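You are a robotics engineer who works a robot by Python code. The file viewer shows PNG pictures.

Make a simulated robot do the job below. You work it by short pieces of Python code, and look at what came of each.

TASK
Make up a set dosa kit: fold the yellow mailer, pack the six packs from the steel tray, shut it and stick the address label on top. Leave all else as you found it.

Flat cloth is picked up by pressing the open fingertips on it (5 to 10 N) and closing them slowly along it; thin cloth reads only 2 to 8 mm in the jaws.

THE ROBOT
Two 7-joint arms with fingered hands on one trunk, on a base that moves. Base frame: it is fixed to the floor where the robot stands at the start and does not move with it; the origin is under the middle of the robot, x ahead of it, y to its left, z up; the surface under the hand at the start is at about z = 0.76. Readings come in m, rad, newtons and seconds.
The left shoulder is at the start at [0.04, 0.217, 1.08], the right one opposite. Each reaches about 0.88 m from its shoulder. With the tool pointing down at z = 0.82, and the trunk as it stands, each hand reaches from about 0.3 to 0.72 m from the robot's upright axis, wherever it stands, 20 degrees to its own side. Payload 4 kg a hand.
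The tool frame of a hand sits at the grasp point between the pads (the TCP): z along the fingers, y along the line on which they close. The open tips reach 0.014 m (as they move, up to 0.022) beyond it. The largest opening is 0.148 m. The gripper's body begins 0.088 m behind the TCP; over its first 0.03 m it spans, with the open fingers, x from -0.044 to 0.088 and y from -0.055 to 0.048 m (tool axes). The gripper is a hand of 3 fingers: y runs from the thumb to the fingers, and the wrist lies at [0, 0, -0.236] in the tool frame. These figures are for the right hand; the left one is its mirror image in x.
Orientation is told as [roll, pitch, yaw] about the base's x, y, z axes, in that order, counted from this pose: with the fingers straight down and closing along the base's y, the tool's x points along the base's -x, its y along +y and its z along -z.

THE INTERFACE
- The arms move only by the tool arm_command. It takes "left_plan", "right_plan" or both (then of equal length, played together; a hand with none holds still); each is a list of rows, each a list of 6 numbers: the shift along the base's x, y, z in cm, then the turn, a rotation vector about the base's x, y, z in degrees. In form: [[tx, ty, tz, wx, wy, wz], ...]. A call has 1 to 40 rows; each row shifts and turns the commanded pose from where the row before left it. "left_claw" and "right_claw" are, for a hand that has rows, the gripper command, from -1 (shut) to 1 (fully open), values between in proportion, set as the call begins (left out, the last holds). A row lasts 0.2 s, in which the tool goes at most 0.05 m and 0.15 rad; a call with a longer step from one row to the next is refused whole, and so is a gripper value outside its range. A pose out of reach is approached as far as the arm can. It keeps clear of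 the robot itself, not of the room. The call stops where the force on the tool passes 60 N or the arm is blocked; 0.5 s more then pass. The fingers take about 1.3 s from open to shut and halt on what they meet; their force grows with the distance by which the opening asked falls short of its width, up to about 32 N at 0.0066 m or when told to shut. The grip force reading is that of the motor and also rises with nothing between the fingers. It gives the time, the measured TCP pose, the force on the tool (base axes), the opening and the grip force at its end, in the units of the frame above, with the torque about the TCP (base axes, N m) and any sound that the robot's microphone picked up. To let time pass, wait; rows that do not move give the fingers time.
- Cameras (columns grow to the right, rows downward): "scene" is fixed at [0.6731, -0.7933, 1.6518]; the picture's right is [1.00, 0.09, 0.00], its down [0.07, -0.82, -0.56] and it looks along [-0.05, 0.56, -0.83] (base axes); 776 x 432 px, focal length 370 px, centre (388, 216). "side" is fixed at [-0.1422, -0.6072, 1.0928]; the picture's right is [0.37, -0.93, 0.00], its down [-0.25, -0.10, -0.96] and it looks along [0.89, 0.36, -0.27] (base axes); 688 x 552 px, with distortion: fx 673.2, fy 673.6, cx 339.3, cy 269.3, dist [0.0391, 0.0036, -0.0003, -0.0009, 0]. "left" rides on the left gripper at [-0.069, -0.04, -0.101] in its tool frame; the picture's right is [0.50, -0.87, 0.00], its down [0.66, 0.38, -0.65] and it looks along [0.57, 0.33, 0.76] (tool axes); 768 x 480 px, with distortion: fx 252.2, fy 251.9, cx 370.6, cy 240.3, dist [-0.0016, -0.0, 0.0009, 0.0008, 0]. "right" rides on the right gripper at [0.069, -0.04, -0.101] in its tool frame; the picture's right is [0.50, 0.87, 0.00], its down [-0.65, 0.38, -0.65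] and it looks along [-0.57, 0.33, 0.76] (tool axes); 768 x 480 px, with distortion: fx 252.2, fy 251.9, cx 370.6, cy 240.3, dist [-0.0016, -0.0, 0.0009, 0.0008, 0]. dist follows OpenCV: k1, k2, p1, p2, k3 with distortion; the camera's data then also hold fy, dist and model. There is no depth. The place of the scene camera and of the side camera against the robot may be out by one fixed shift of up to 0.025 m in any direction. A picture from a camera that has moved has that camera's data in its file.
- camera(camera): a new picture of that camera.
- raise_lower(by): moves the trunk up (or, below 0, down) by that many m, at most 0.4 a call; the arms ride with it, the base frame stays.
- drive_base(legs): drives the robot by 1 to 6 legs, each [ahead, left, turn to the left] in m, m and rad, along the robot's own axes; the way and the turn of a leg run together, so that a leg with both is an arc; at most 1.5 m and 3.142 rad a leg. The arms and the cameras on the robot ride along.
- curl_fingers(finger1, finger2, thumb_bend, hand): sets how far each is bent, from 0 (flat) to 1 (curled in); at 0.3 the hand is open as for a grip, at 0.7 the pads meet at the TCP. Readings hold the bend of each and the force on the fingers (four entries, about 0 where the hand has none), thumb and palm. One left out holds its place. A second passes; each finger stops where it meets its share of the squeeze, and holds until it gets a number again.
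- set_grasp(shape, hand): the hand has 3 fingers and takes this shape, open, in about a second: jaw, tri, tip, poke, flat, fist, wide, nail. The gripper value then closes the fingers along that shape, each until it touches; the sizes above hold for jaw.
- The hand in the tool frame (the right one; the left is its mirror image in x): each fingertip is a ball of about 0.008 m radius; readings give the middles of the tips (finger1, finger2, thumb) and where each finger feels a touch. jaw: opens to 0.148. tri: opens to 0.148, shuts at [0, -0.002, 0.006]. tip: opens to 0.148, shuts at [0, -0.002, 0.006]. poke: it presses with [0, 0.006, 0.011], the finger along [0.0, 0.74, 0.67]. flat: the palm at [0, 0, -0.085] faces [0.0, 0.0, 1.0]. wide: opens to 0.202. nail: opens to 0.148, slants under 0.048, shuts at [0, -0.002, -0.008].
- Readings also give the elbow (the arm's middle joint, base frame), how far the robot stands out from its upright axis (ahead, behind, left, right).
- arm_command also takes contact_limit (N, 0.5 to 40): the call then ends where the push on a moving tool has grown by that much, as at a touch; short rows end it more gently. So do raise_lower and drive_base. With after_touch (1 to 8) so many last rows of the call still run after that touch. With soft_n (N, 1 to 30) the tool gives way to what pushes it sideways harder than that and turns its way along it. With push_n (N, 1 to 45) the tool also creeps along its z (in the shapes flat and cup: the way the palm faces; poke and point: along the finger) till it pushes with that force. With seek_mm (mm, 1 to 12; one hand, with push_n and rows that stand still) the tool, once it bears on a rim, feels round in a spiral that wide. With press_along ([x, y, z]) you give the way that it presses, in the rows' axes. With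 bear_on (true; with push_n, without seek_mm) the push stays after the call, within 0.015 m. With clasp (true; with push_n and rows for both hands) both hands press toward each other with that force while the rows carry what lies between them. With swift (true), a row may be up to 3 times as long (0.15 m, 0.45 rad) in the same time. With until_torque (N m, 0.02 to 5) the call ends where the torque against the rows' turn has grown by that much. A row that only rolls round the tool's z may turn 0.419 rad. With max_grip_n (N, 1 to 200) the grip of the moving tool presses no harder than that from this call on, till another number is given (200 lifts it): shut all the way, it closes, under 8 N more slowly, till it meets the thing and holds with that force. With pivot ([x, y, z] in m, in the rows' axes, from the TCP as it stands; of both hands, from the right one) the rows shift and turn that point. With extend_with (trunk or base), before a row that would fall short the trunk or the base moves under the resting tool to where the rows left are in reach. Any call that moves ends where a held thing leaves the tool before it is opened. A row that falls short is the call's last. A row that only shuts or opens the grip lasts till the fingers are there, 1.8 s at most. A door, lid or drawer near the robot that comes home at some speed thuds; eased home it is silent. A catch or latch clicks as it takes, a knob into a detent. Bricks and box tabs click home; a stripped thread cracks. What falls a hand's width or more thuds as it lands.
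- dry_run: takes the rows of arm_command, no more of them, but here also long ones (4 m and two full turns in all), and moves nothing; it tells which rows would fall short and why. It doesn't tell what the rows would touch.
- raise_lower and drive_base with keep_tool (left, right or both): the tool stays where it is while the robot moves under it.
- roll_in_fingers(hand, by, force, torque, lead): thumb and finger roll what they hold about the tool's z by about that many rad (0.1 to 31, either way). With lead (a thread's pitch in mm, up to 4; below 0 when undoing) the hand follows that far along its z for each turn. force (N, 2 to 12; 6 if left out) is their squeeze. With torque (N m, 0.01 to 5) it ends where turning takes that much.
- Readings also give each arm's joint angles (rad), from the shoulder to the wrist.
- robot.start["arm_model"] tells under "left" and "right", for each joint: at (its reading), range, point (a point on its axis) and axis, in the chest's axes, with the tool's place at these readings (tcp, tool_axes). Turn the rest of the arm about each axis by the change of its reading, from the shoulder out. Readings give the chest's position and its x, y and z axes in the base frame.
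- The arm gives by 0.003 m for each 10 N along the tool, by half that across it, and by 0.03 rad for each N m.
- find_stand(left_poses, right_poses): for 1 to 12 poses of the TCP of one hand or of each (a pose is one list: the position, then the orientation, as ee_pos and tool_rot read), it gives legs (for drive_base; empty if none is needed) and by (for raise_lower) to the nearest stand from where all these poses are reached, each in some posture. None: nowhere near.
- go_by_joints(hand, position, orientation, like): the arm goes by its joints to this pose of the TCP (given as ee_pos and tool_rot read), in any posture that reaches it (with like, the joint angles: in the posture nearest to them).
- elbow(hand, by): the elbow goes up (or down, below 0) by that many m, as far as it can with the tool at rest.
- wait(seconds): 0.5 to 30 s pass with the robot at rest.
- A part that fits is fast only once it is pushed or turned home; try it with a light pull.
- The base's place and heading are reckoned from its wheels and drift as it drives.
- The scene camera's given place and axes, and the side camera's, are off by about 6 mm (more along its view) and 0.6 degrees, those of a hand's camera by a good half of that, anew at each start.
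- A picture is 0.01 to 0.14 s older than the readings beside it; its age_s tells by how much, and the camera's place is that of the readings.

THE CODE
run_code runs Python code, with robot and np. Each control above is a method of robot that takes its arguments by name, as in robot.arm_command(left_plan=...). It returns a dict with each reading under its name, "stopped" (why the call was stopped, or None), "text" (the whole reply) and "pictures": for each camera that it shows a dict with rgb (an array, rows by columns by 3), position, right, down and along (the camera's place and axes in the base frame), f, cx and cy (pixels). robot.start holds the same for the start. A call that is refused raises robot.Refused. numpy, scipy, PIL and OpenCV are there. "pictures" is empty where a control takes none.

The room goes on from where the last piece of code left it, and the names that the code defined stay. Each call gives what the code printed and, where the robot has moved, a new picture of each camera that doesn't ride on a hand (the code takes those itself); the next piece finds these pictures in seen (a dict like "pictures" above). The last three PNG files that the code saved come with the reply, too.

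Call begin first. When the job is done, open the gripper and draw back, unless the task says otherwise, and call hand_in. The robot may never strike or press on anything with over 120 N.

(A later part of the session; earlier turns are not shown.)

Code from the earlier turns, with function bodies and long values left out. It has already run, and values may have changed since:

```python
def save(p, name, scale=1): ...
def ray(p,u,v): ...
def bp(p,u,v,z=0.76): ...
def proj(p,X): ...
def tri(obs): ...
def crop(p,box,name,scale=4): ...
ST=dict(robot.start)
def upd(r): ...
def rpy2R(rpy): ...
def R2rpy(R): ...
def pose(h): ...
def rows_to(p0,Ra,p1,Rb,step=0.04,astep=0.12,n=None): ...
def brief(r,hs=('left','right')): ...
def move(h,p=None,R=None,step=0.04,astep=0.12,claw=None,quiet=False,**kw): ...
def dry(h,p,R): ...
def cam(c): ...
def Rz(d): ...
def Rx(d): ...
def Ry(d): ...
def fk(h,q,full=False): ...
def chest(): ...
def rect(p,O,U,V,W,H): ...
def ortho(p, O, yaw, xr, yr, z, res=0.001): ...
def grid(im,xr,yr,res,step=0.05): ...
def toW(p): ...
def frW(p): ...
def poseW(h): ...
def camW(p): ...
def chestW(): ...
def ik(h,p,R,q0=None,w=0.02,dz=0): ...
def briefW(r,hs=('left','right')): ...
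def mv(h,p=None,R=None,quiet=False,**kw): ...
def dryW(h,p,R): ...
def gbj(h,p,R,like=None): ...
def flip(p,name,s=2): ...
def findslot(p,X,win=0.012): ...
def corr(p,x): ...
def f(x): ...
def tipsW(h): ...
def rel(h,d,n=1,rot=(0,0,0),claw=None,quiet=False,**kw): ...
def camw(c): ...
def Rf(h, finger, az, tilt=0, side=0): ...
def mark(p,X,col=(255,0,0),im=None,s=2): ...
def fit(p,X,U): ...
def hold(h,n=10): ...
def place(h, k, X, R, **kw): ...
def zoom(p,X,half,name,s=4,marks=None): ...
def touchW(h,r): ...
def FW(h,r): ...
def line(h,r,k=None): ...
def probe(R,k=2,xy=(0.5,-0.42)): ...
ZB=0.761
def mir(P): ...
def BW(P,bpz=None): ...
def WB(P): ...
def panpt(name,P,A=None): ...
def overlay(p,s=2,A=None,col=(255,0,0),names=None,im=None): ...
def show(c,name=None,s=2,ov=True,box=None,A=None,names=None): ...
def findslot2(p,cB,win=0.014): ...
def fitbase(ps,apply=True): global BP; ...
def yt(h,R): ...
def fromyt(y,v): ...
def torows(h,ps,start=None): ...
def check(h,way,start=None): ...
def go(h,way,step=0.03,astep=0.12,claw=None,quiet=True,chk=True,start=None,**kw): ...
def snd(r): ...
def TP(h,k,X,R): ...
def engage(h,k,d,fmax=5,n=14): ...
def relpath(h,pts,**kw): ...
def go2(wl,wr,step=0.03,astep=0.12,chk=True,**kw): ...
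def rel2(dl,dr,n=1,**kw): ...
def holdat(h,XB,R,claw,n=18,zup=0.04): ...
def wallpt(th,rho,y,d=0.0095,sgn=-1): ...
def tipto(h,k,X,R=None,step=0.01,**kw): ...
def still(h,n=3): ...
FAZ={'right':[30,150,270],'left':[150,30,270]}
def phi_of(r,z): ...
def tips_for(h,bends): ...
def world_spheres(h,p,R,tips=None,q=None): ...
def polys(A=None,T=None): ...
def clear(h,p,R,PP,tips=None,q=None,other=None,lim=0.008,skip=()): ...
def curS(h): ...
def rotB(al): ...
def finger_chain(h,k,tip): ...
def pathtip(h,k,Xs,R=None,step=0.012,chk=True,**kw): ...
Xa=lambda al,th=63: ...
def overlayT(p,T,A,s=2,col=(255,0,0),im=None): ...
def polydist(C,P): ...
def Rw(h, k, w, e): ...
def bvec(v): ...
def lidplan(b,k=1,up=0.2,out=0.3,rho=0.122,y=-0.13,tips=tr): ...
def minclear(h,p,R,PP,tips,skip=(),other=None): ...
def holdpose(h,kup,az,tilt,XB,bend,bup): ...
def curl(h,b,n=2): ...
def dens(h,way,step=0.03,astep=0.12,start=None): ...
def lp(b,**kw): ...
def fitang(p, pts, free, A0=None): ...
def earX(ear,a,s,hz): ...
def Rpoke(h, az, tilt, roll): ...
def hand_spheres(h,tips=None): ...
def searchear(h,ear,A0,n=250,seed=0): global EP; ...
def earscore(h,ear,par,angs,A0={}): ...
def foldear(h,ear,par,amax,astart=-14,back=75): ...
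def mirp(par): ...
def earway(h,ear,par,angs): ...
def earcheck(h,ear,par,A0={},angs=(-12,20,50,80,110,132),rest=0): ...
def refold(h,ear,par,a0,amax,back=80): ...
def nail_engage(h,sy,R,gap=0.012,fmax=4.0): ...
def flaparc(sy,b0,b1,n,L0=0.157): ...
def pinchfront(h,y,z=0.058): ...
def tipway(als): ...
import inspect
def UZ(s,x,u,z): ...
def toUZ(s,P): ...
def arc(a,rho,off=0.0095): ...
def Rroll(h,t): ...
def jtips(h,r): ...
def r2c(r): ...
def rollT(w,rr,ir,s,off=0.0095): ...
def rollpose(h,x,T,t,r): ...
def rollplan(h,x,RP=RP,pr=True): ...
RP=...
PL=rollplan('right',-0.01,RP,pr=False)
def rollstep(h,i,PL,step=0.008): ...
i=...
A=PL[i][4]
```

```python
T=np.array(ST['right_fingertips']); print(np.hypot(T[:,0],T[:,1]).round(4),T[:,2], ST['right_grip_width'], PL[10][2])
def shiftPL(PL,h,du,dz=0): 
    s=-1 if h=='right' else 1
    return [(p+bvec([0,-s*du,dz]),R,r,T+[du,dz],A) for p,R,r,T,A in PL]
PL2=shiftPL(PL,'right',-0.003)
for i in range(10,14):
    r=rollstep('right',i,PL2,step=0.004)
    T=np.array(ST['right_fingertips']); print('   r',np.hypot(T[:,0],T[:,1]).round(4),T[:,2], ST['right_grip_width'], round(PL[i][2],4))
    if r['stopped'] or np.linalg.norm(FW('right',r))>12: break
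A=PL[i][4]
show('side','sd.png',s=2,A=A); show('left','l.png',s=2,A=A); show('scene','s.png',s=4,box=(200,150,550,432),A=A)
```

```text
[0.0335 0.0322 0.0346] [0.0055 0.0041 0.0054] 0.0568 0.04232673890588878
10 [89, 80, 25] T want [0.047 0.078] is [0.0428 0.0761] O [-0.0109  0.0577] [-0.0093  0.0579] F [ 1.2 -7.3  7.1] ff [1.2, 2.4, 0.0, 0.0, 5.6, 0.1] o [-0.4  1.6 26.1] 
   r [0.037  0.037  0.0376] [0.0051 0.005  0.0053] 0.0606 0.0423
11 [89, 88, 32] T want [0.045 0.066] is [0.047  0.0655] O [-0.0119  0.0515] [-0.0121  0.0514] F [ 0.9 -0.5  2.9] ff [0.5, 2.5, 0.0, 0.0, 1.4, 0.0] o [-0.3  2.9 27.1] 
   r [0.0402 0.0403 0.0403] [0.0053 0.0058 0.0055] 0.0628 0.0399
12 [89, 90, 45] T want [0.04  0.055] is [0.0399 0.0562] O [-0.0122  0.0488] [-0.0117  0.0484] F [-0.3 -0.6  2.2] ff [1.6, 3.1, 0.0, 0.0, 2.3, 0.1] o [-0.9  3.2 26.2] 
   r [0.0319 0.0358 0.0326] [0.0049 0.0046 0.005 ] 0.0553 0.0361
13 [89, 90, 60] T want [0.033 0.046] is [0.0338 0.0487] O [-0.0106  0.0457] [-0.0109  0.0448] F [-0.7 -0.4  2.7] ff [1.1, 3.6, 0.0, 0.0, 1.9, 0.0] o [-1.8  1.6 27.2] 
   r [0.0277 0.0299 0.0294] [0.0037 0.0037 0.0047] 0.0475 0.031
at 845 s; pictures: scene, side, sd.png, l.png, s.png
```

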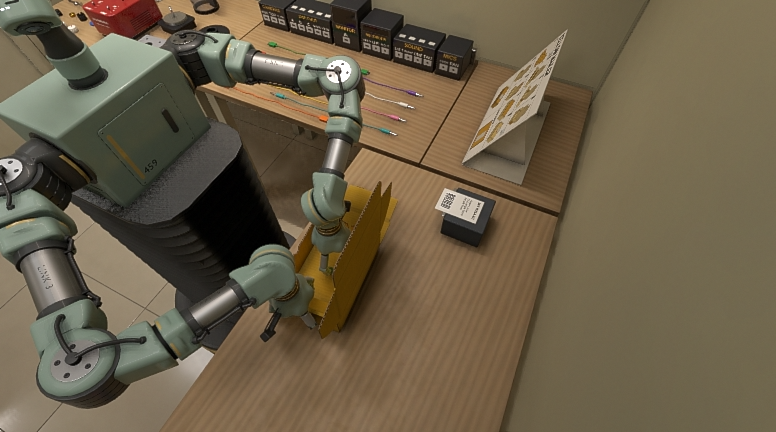

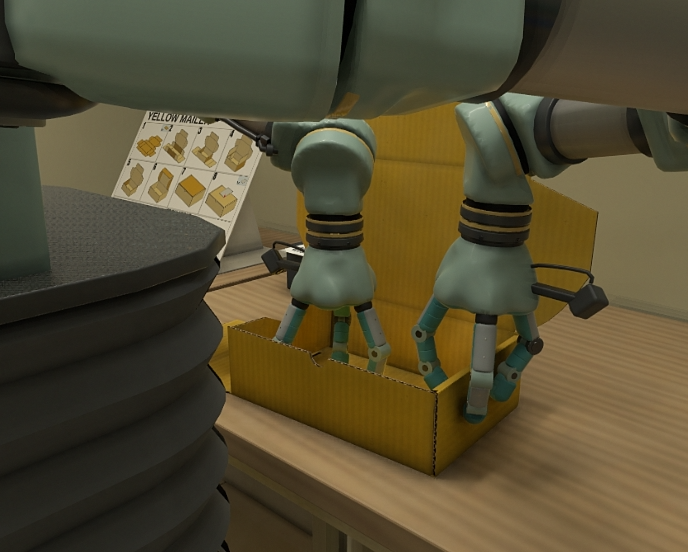

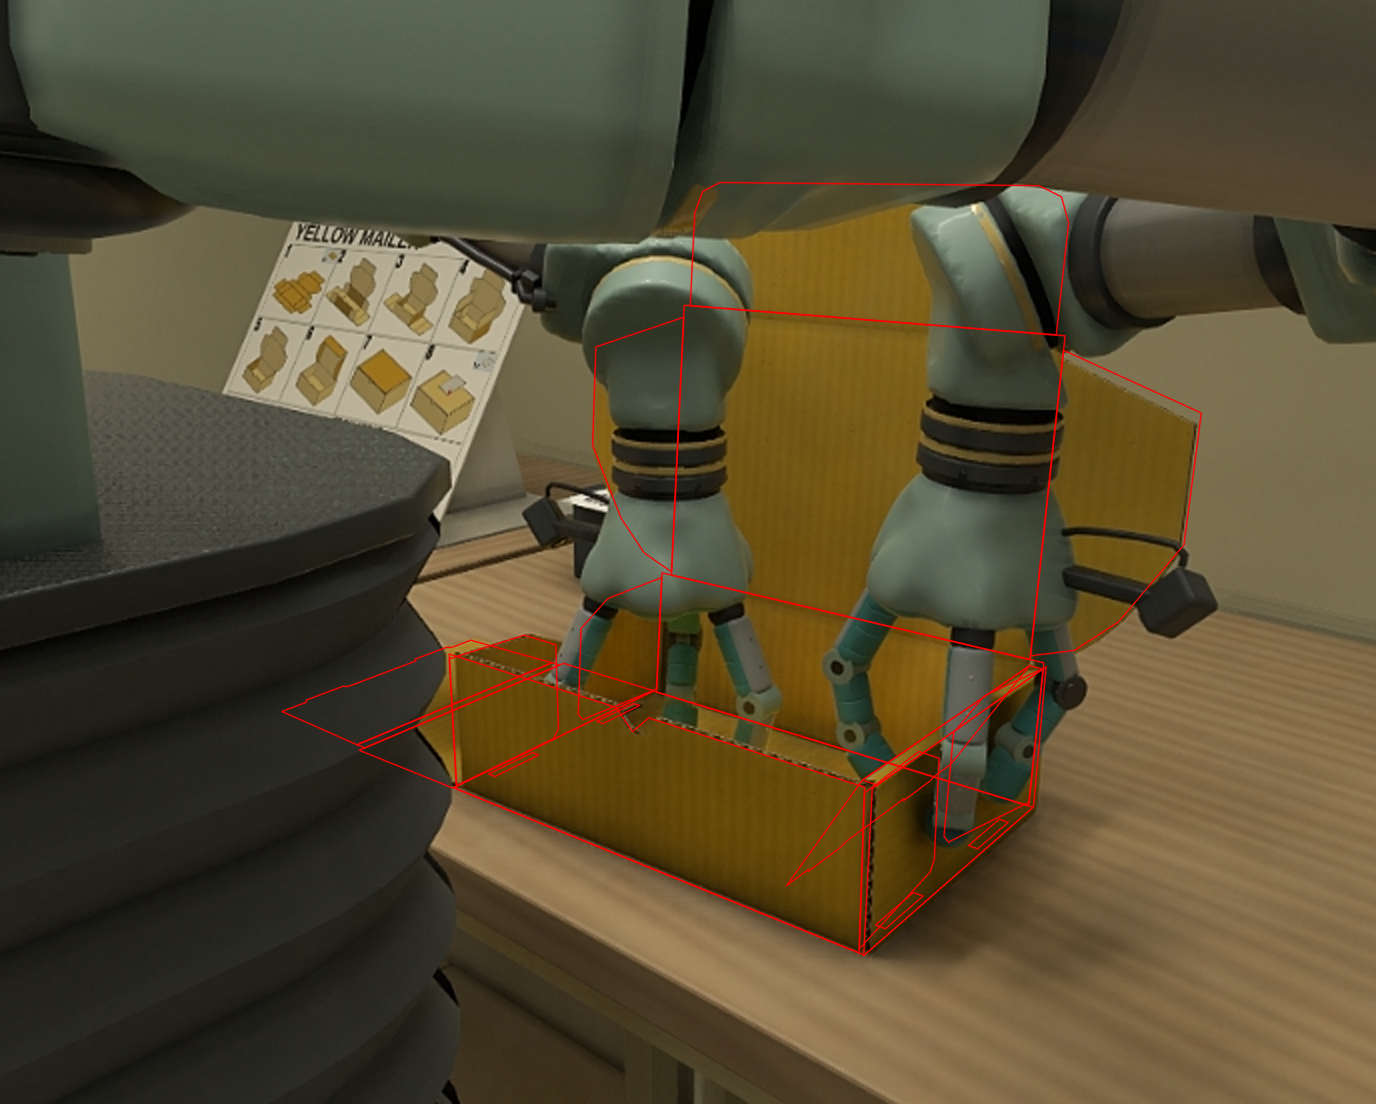

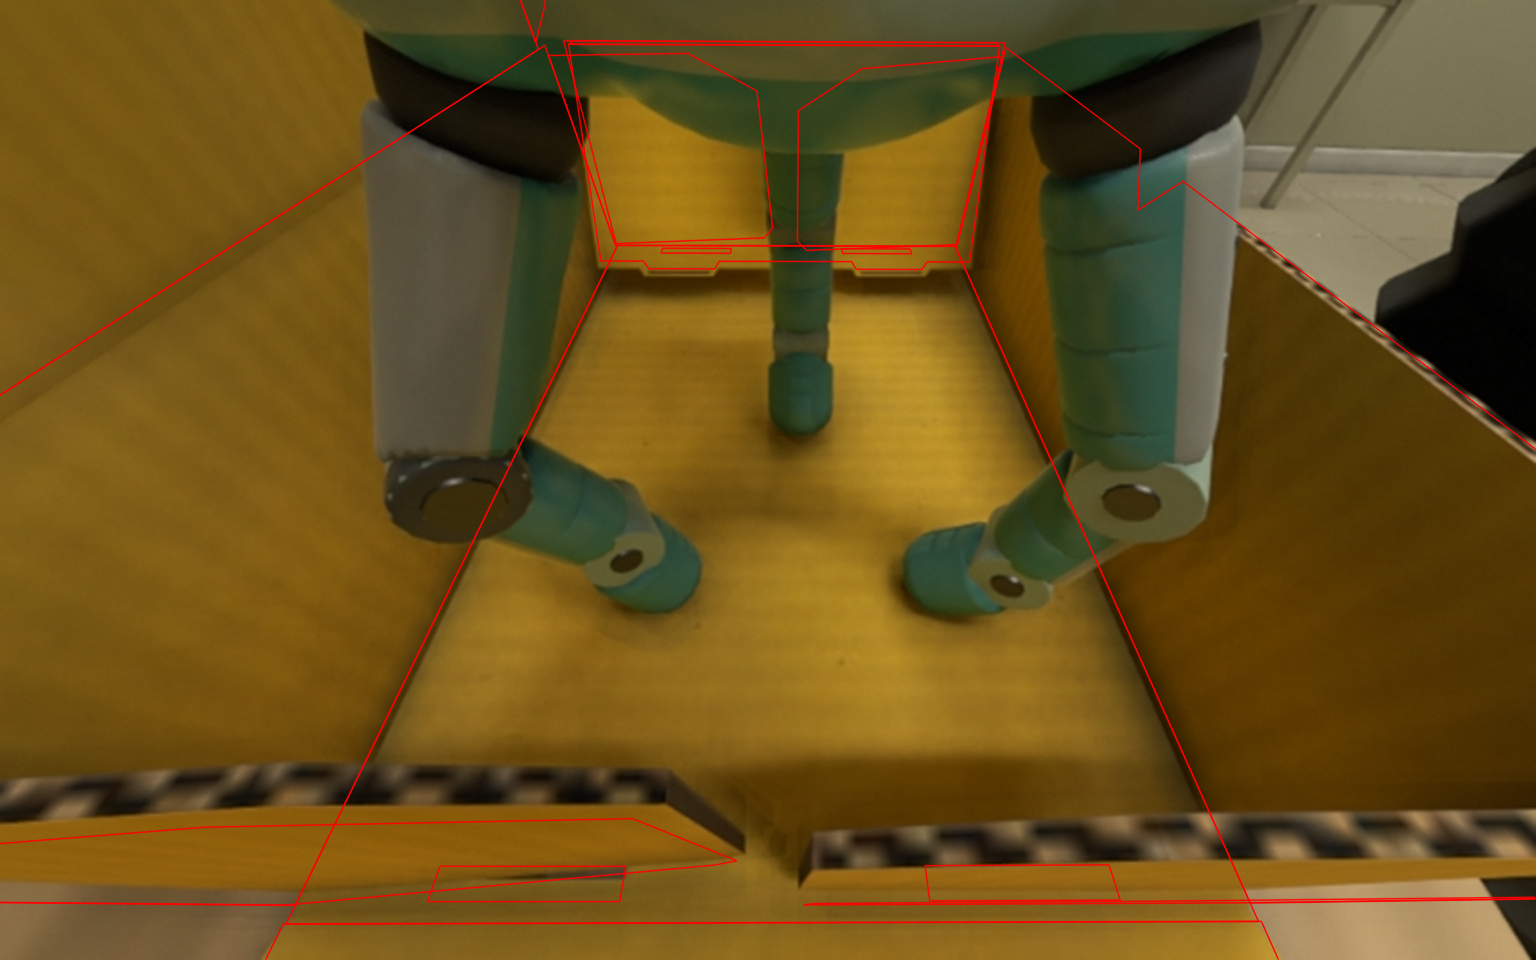

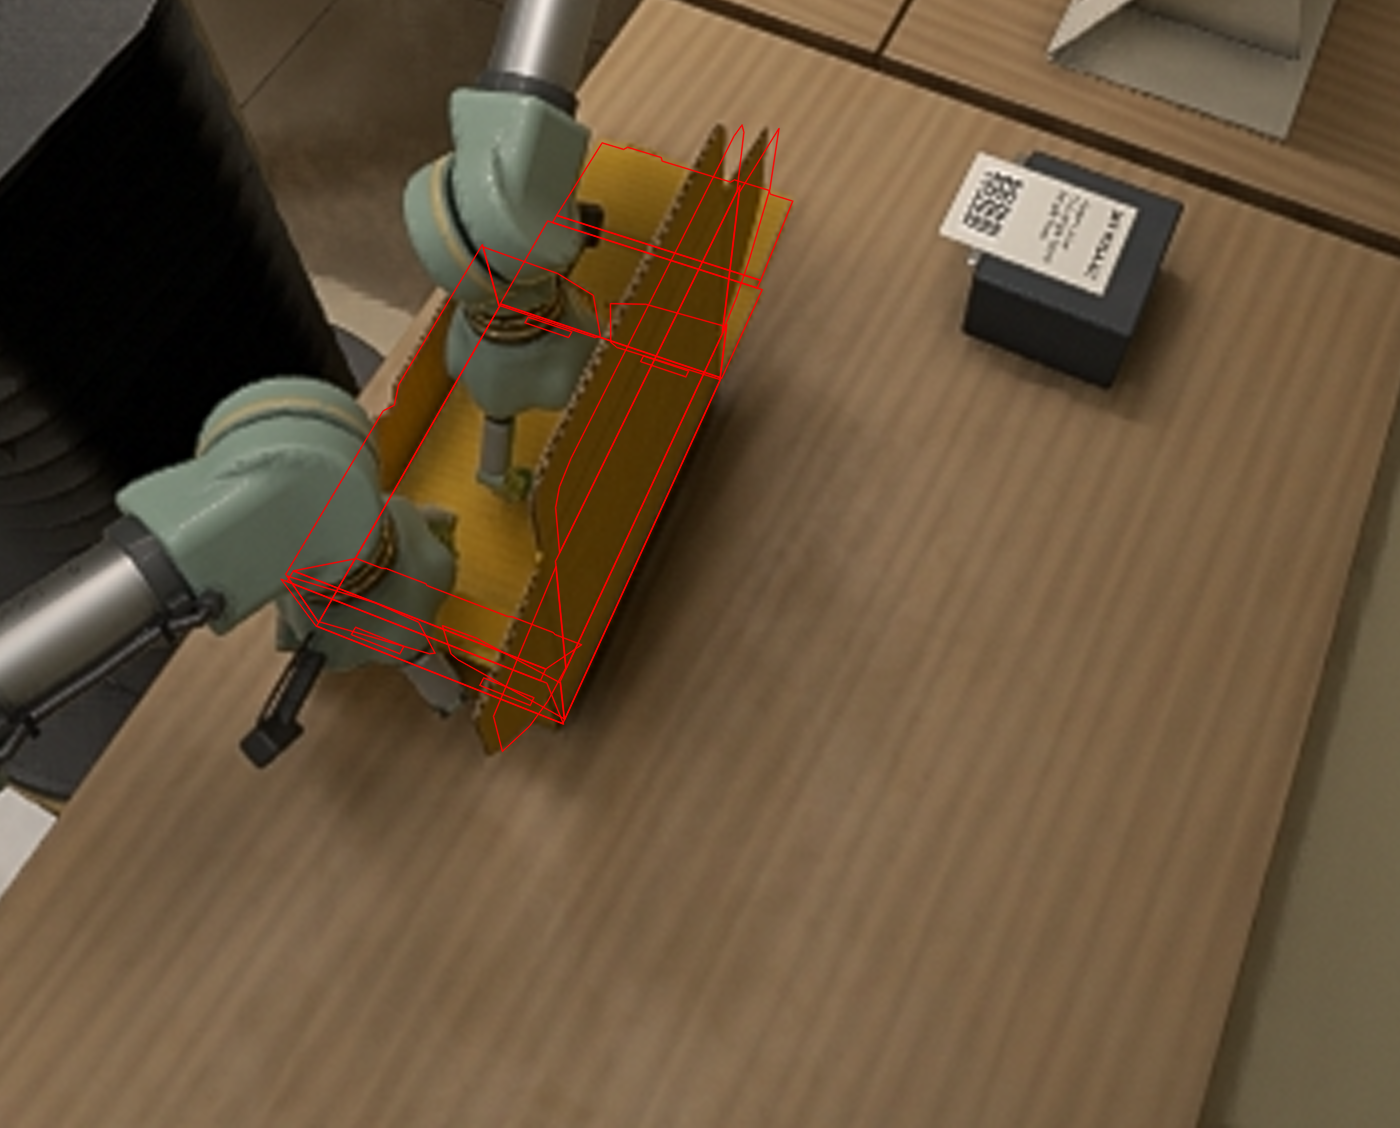

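```python
PL2=shiftPL(PL,'right',-0.002)
for i in range(14,16):
    r=rollstep('right',i,PL2,step=0.003)
    T=np.array(ST['right_fingertips']); print('   r',np.hypot(T[:,0],T[:,1]).round(4),T[:,2], ST['right_grip_width'], round(PL[i][2],4))
    if r['stopped'] or np.linalg.norm(FW('right',r))>12: break
r=still('right'); print(r['text'][-900:])
A=PL[i][4]
show('left','l.png',s=4,A=A,box=(270,280,470,480),ov=False); show('right','r.png',s=2,A=A)
```

```text
14 [89, 90, 75] T want [0.025 0.039] is [0.024 0.041] O [-0.01    0.0416] [-0.0096  0.0406] F [-0.3 -0.3  2.7] ff [2.3, 6.4, 0.0, 0.0, 3.1, 0.0] o [-1.9  1.9 26.5] 
   r [0.0189 0.0233 0.0221] [0.003  0.0036 0.004 ] 0.0367 0.0247
15 [90, 90, 90] T want [0.014 0.035] is [0.0231 0.0409] O [-0.0105  0.0435] [-0.0097  0.0401] F [-0.7  4.1  7.8] ff [6.1, 21.2, 0.0, 0.0, 8.6, 0.0] o [-0.7  0.7 27.4] 
   r [0.0123 0.0246 0.0168] [0.0005 0.0034 0.004 ] 0.0331 0.018
]
right_contact_force: [1.7, 1.8, 6.6]
right_mean force: [1.11, 2.99, 7.21]
right_torque: [0.36, -0.04, -0.2]
right_grip_width: 0.0317
right_gripper_force: 29.9
right_shape: jaw
right_bend: [0.73, 0.63, 0.63]
right_finger forces: [10.9, 30.5, 0.0, 0.1, 15.0, 0.0]
right_fingertips: [[0.0074, -0.0024, -0.0022], [-0.0188, 0.0136, 0.0026], [-0.0002, -0.0157, 0.0025]]
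right_touch: [[0.0028, -0.0014, 0.0003], [-0.016, 0.0113, 0.0072], [-0.004, -0.0129, 0.0019]]
right_joint angles: [1.482, 0.539, -1.737, 1.758, -2.176, 1.634, 1.203]
right_elbow: [0.2399, -0.6897, 1.0979]
right joints allow a turn about the tool's z of: [2.269, -4.363]
trunk travel left (down, up): [-0.303, 0.203]
robot x, y, heading: [0.0283, -0.2077, -0.351]
stands out: [0.548, 0.276, 0.36, 0.446]
chest position: [0.029, -0.2107, 1.1322]
chest axes: [[0.9383, -0.3457, -0.0019], [0.3457, 0.9383, 0.0001], [0.0018, -0.0007, 1.0]]
at 849 s; pictures: scene, side, l.png, r.png
```

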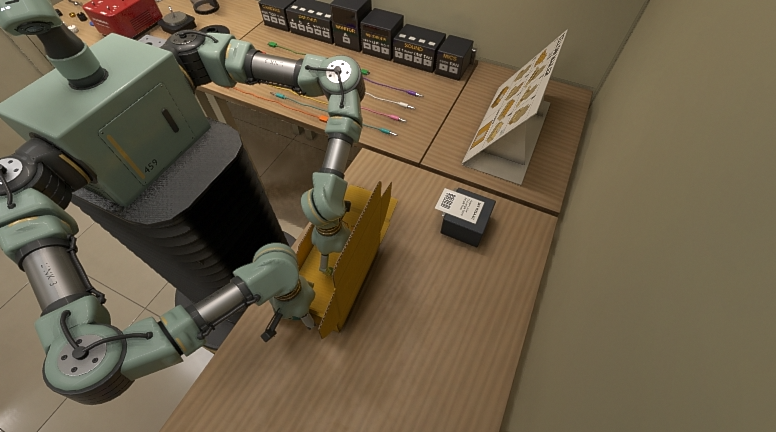

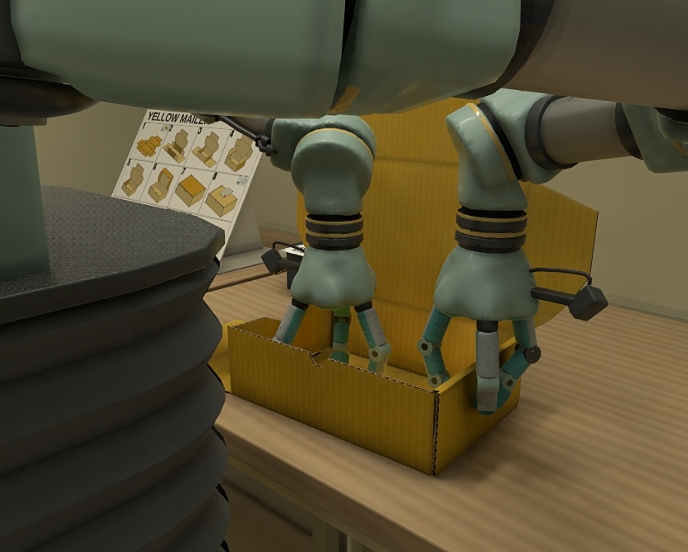

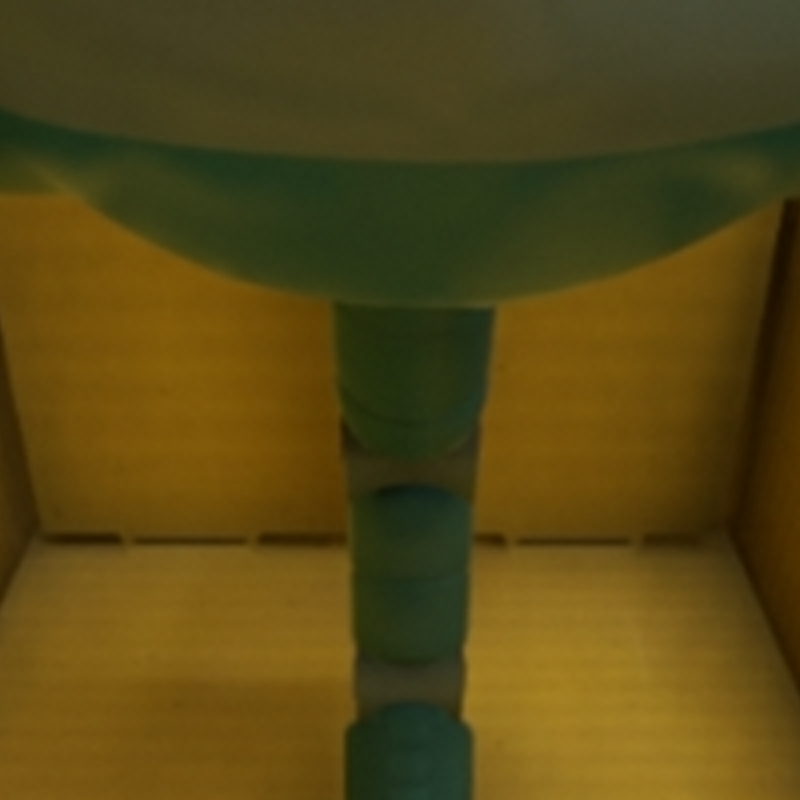

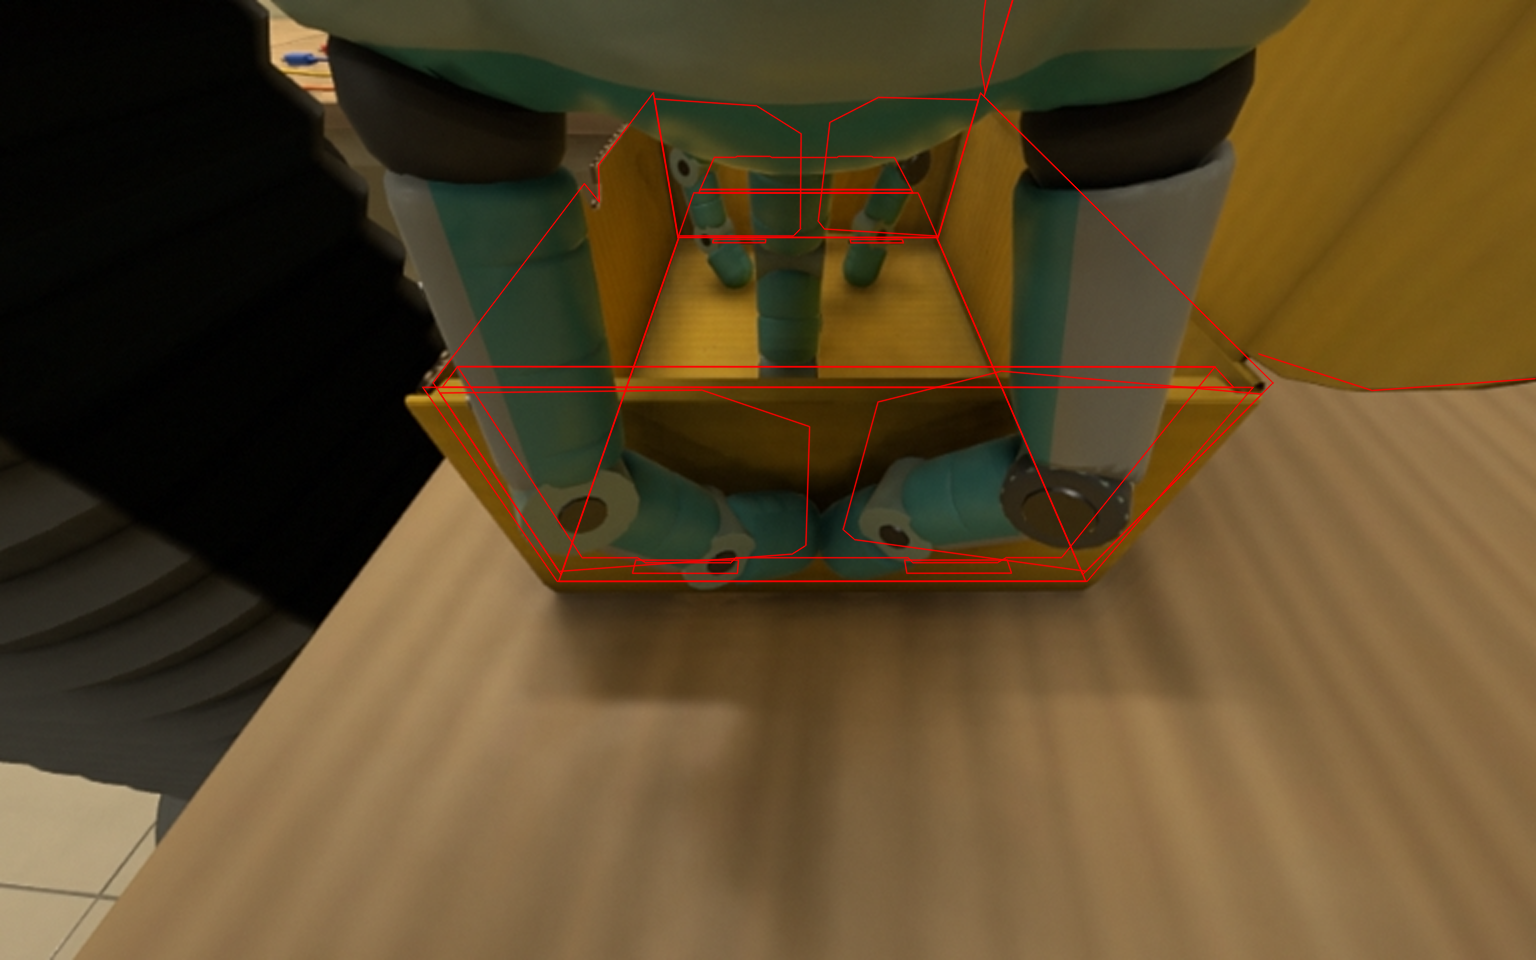

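```python
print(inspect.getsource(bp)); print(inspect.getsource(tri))
pl=camw('left')
def unflip(u,v,s,box): 
    W_=(box[2]-box[0])*s; H_=(box[3]-box[1])*s
    return ((W_-1-u+.5)/s-.5+box[0],(H_-1-v+.5)/s-.5+box[1])
bx=(270,280,470,480)
for u,v in [(130,545),(250,545),(515,545),(635,545),(40,535),(732,530)]:
    uv=unflip(u,v,4,bx); print((u,v),toUZ(-1,bp(pl,uv,ZB+0.001)).round(4))
print(toUZ(-1,tipsW('right')).round(4), toUZ(-1,np.array(touchW('right',ST))).round(4))
show(pl,'l.png',s=7,A={'SR':89,'RR':90,'IR':78},box=bx)
show('side','sd.png',s=6,A={'SR':89,'RR':90,'IR':78},box=(380,330,560,490),ov=False)
```

```text
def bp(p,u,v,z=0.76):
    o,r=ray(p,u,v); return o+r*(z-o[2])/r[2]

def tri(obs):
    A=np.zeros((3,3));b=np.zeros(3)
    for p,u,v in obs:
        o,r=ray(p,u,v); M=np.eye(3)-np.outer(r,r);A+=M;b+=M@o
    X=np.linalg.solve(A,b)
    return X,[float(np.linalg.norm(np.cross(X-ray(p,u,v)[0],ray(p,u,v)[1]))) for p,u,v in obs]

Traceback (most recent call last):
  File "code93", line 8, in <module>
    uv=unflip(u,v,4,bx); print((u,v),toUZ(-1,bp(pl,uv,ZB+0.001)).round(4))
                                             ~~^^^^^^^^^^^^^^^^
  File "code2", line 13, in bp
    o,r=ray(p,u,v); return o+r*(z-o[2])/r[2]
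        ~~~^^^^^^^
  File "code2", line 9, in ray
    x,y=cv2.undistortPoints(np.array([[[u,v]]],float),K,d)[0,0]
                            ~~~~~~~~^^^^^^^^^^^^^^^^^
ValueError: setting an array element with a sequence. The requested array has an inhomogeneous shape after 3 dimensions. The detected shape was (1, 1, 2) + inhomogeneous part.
at 849 s; pictures: none, as the robot has not moved
```

```python
for u,v in [(130,545),(250,545),(515,545),(635,545),(40,535),(732,530)]:
    uv=unflip(u,v,4,bx); print((u,v),toUZ(-1,bp(pl,*uv,ZB+0.001)).round(4))
print(toUZ(-1,tipsW('right')).round(4), toUZ(-1,np.array(touchW('right',ST))).round(4))
show(pl,'l.png',s=7,A={'SR':89,'RR':90,'IR':78},box=bx)
show('side','sd.png',s=6,A={'SR':89,'RR':90,'IR':78},box=(380,330,560,490),ov=False)
```

```text
(130, 545) [0.058  0.0293 0.001 ]
(250, 545) [0.0303 0.0292 0.001 ]
(515, 545) [-0.0308  0.029   0.001 ]
(635, 545) [-0.0586  0.029   0.001 ]
(40, 535) [0.0798 0.0246 0.001 ]
(732, 530) [-0.0826  0.0218  0.001 ]
[[-0.0085 -0.0106  0.0452]
 [-0.0092  0.0201  0.0407]
 [ 0.0068 -0.0107  0.0406]] [[-0.007  -0.0061  0.0428]
 [-0.0086  0.0165  0.0361]
 [ 0.0063 -0.006   0.0412]]
at 849 s; pictures: l.png, sd.png
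```

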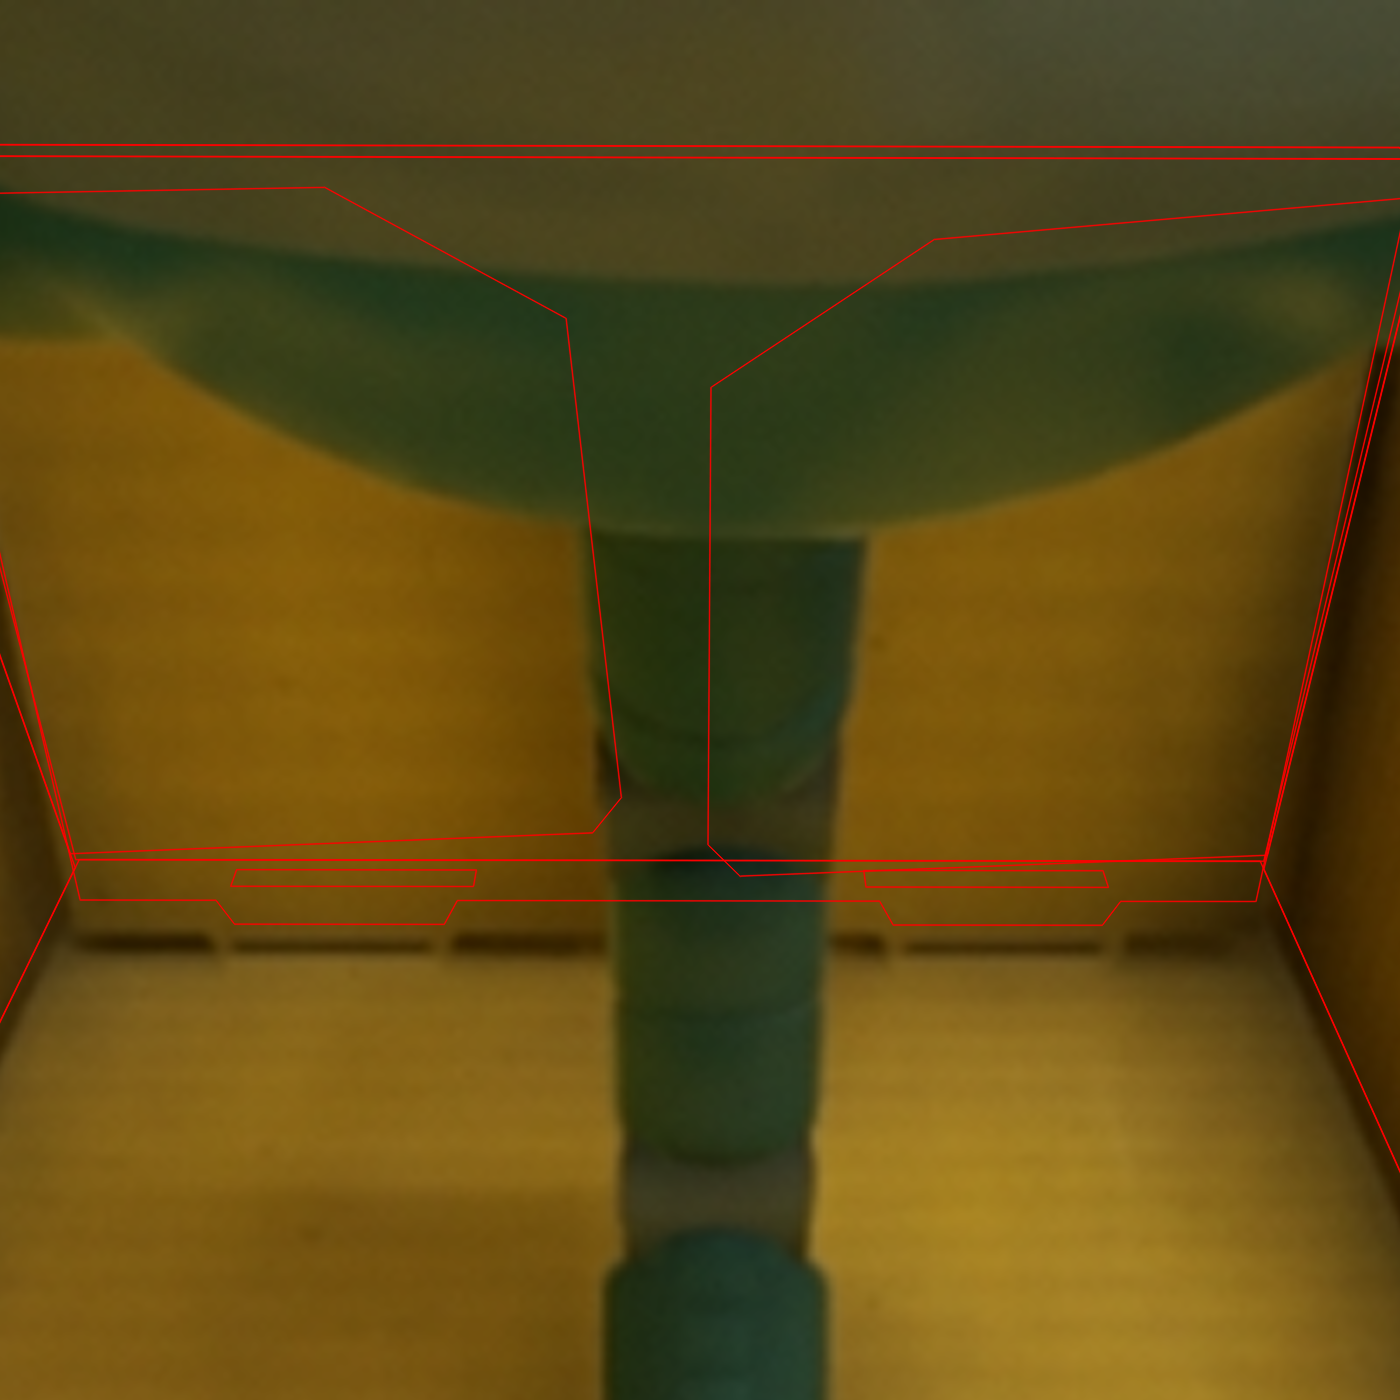

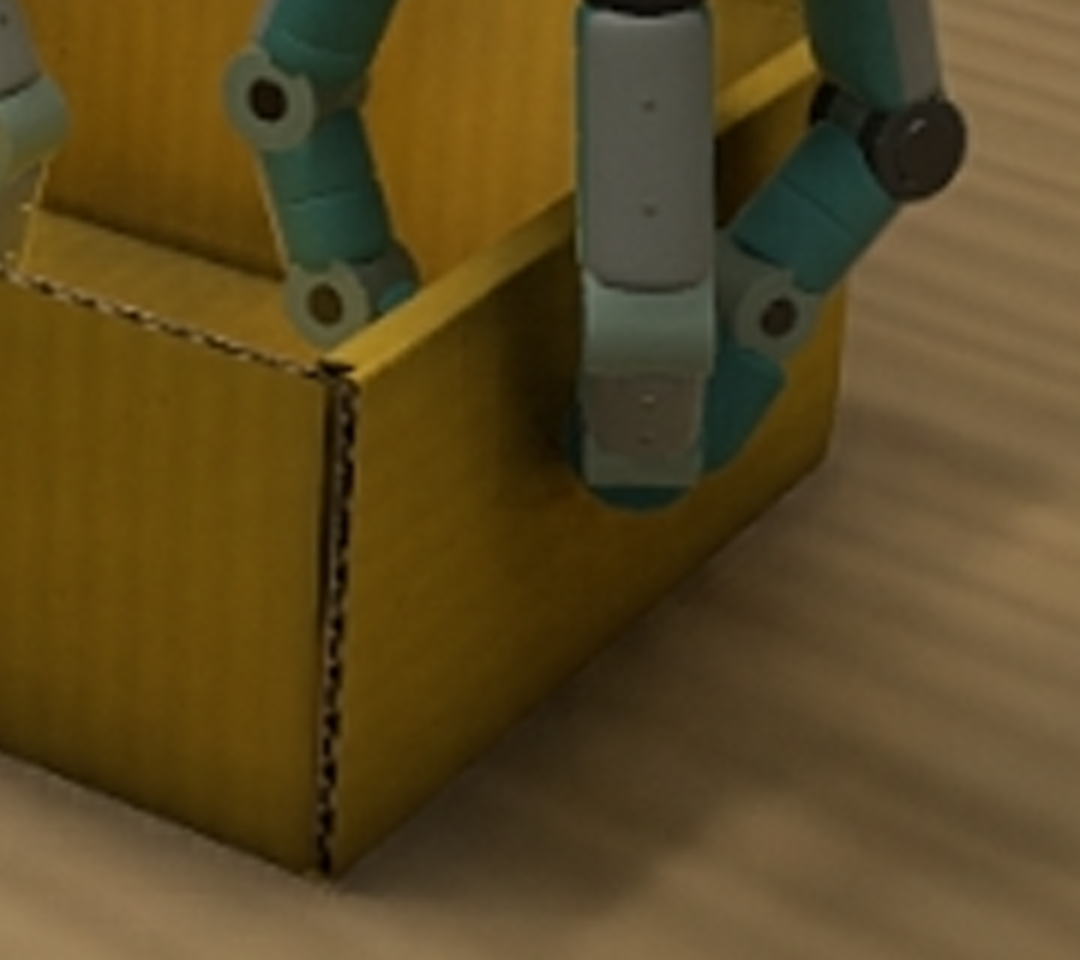

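```python
def pinchpose(h,x,Ou,z,r,t=0):
    T=np.array([Ou+1.5*r*np.cos(np.radians(t)),z]); p,R,tp=rollpose(h,x,T,t,r); return p,R,r,T,{}
def pstep(h,x,Ou,z,r,t=0,step=0.004):
    rr=rollstep(h,0,[pinchpose(h,x,Ou,z,r,t)],step=step); return rr
p,R,r_,T,_=pinchpose('right',-0.005,-0.012,0.016,0.02)
print(clear('right',p,R,polys({'SR':89,'RR':90,'IR':80,'B':88}),tips=jtips('right',0.02),q=ST['right_joint angles'],other=curS('left')))
r=pstep('right',-0.008,-0.012,0.040,0.028)
r=pstep('right',-0.005,-0.012,0.028,0.031)
r=pstep('right',-0.003,-0.012,0.016,0.034)
r=still('right'); line('right',r)
show('left','l.png',s=7,A={'SR':89,'RR':90,'IR':78},box=bx)
```

```text
f1tip/IR -9, f1dist/IR -5, f1tip/EFR 0, f1dist/EFR 2, f0tip/SR 3, f2tip/SR 3, f0dist/SR 4
0 [] T want [0.03 0.04] is [0.0301 0.0366] O [-0.014   0.0376] [-0.0123  0.0365] F [-0.9  1.   0.5] ff [0.0, 1.6, 0.0, 0.0, 0.0, 0.0] o [-0.2 -0.1 26.1] 
0 [] T want [0.034 0.028] is [0.0338 0.029 ] O [-0.0123  0.0295] [-0.0144  0.0291] F [-0.2  0.3  0.9] ff [0.0, 1.2, 0.1, 0.1, 0.0, 0.0] o [-0.7 -0.5 25.8] 
0 [] T want [0.039 0.016] is [0.0395 0.0144] O [-0.0131  0.0145] [-0.0134  0.0153] F [ 0.3 -1.8  2. ] ff [0.8, 1.1, 0.0, 0.0, 2.0, 0.1] o [-1.2  4.7 25.6] 
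tip [[0.4708, -0.1372, 0.7768], [0.4892, -0.0948, 0.7766], [0.5187, -0.1339, 0.7761]] F [ 0.7 -3.5  1.3] ff [2.7, 2.4, 4.2, 0.1] touch [[0.4707, -0.1319, 0.7768], [0.4897, -0.1005, 0.7743], [0.5186, -0.1291, 0.7761]]  []
at 855 s; pictures: scene, side, l.png
```

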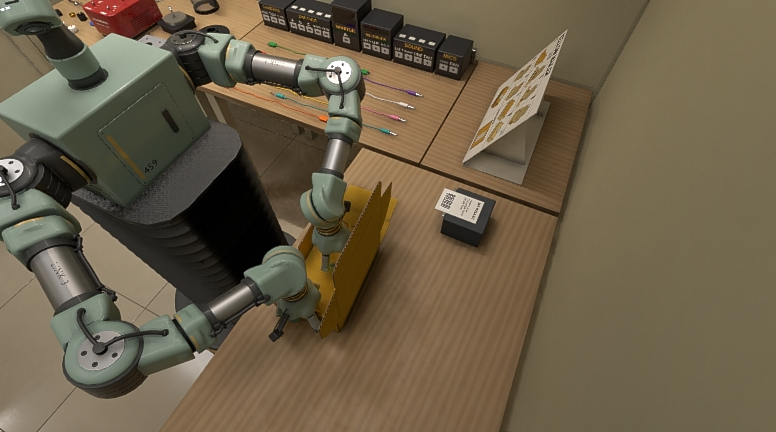

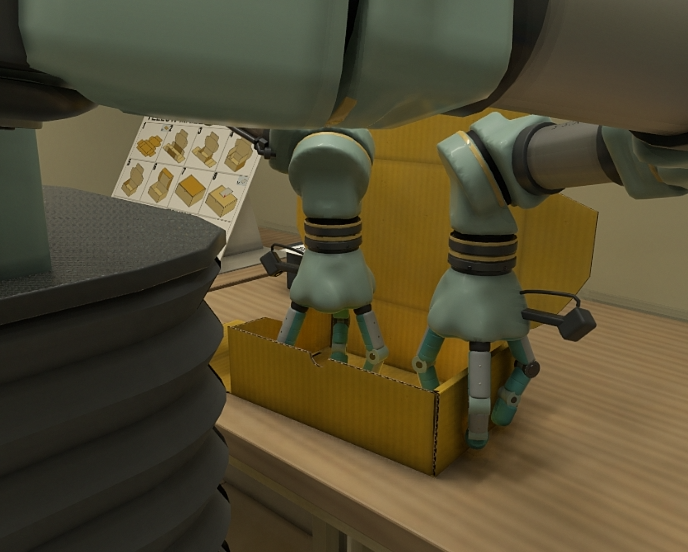

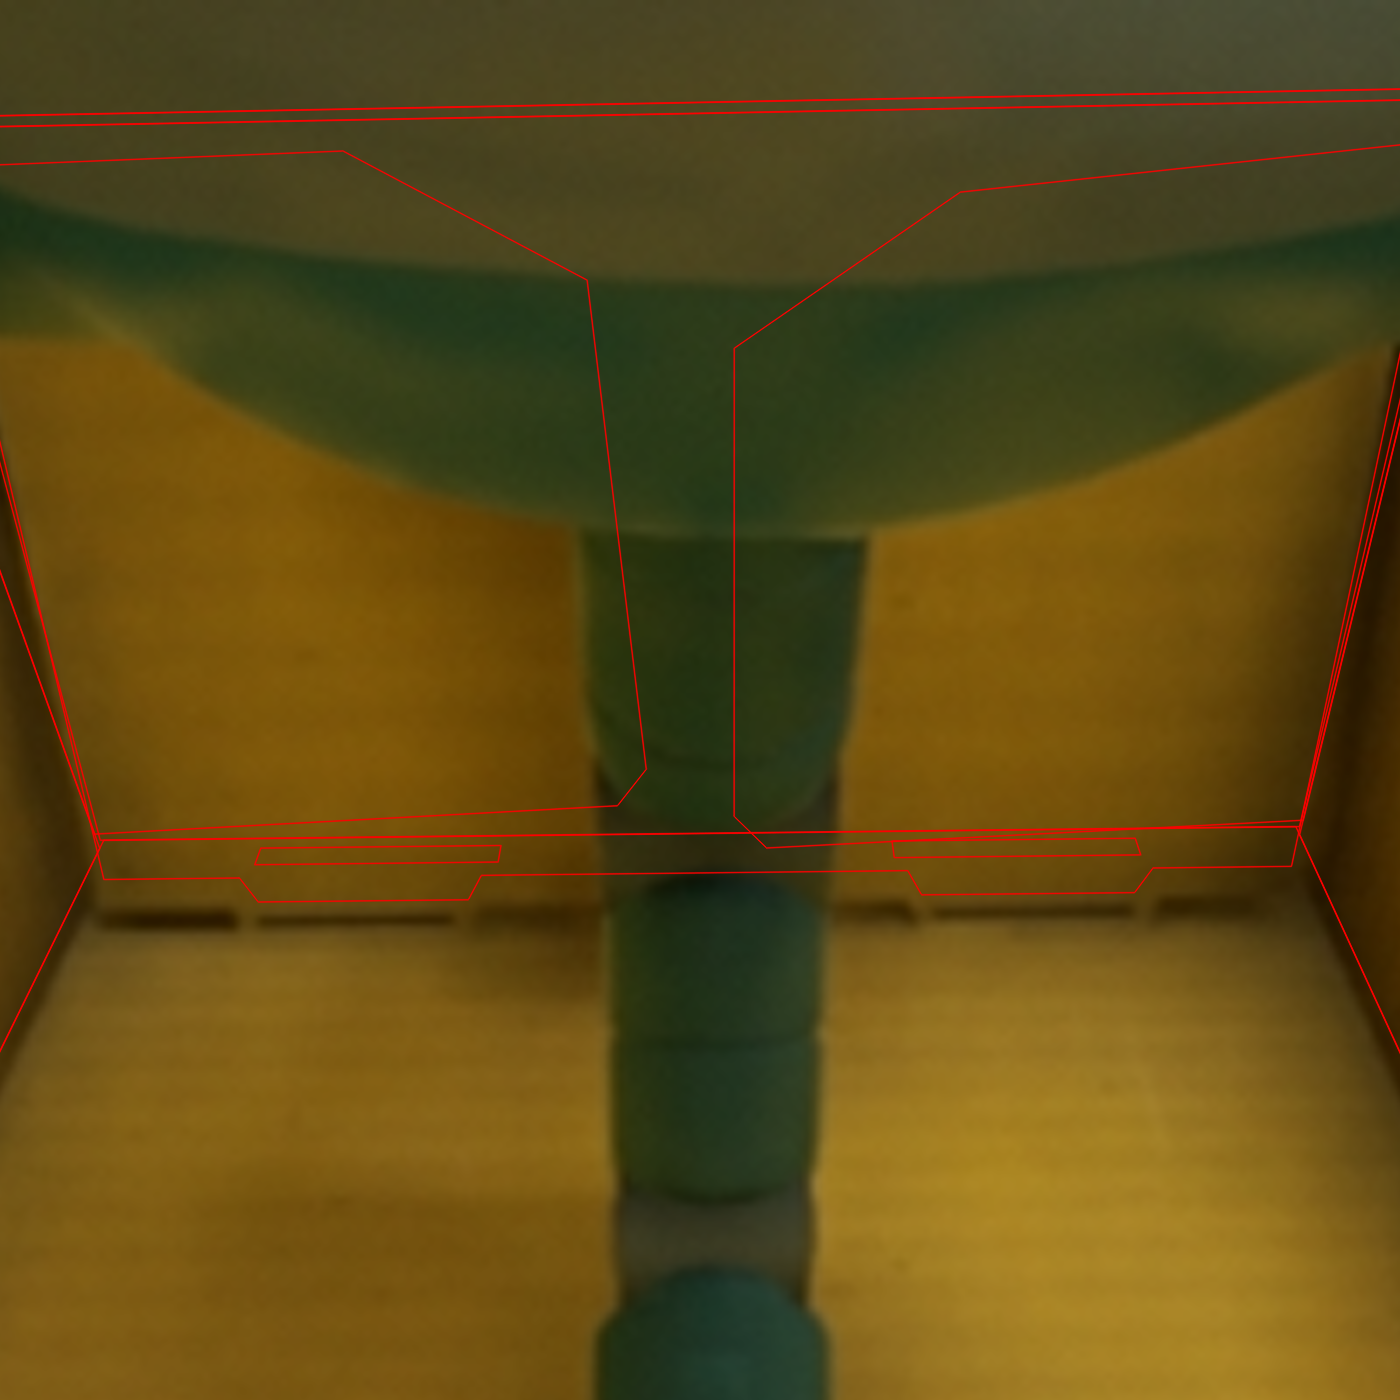

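```python
for r_ in [0.027,0.023,0.019,0.015]:
    r=pstep('right',-0.003,-0.0115,0.017,r_,step=0.002)
    r=still('right'); snd(r); U=toUZ(-1,tipsW('right')); print('   ',U.round(4).tolist(),FW('right',r).round(1),r['right_finger forces'],r['right_grip_width'])
    if r['stopped'] or np.linalg.norm(FW('right',r))>20: break
show('left','l.png',s=7,A={'SR':89,'RR':90,'IR':78},box=bx)
show('side','sd.png',s=6,A={'SR':89,'RR':90,'IR':78},box=(380,330,560,490),ov=False)
```

```text
>> heard: click, click
0 [] T want [0.029 0.017] is [0.0138 0.0208] O [-0.0101  0.0219] [-0.0094  0.0197] F [-0.3 -7.  -1. ] ff [2.1, 0.5, 0.0, 0.0, 5.3, 0.0] o [ 0.1  4.4 24.1] 
    [[-0.0192, -0.0109, 0.0196], [-0.0025, 0.0195, 0.0189], [0.0149, -0.0101, 0.019]] [-1.1 -6.   1.2] [1.0, 0.1, 0.1, 0.1, 4.8, 0.1] 0.0267
0 [] T want [0.023 0.017] is [0.0227 0.0156] O [-0.0117  0.0159] [-0.0105  0.0166] F [-0.9 -3.   1.6] ff [0.4, 0.0, 0.1, 0.1, 3.1, 0.1] o [ 0.   3.4 26.6] 
    [[-0.0252, -0.0111, 0.0161], [-0.0037, 0.0228, 0.0154], [0.0149, -0.0105, 0.0165]] [-0.8 -3.3  0.4] [0.8, 0.1, 0.0, 0.0, 2.5, 0.0] 0.0299
0 [] T want [0.017 0.017] is [0.0095 0.0186] O [-0.0083  0.0223] [-0.0097  0.0187] F [ 1.3 -2.2 -0.4] ff [9.9, 17.7, 0.0, 0.0, 13.4, 0.0] o [-0.1  3.8 26. ] 
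    [[-0.0078, -0.0106, 0.0213], [-0.0031, 0.0125, 0.0187], [0.0104, -0.01, 0.0194]] [ 1.1 -2.6  0. ] [2.3, 4.1, 0.1, 0.0, 4.4, 0.0] 0.0241
0 [] T want [0.011 0.017] is [0.008  0.0206] O [-0.011   0.0249] [-0.0117  0.02  ] F [ 4.5 -1.  -3.4] ff [0.0, 26.7, 0.0, 0.0, 24.2, 0.1] o [-0.2  3.9 26.9] 
    [[-0.0042, -0.0111, 0.025], [-0.0044, 0.0079, 0.0207], [0.0068, -0.0106, 0.0199]] [ 3.5  0.7 -2.9] [0.0, 26.6, 0.1, 0.0, 24.3, 0.1] 0.0222
at 863 s; pictures: scene, side, l.png, sd.png
```

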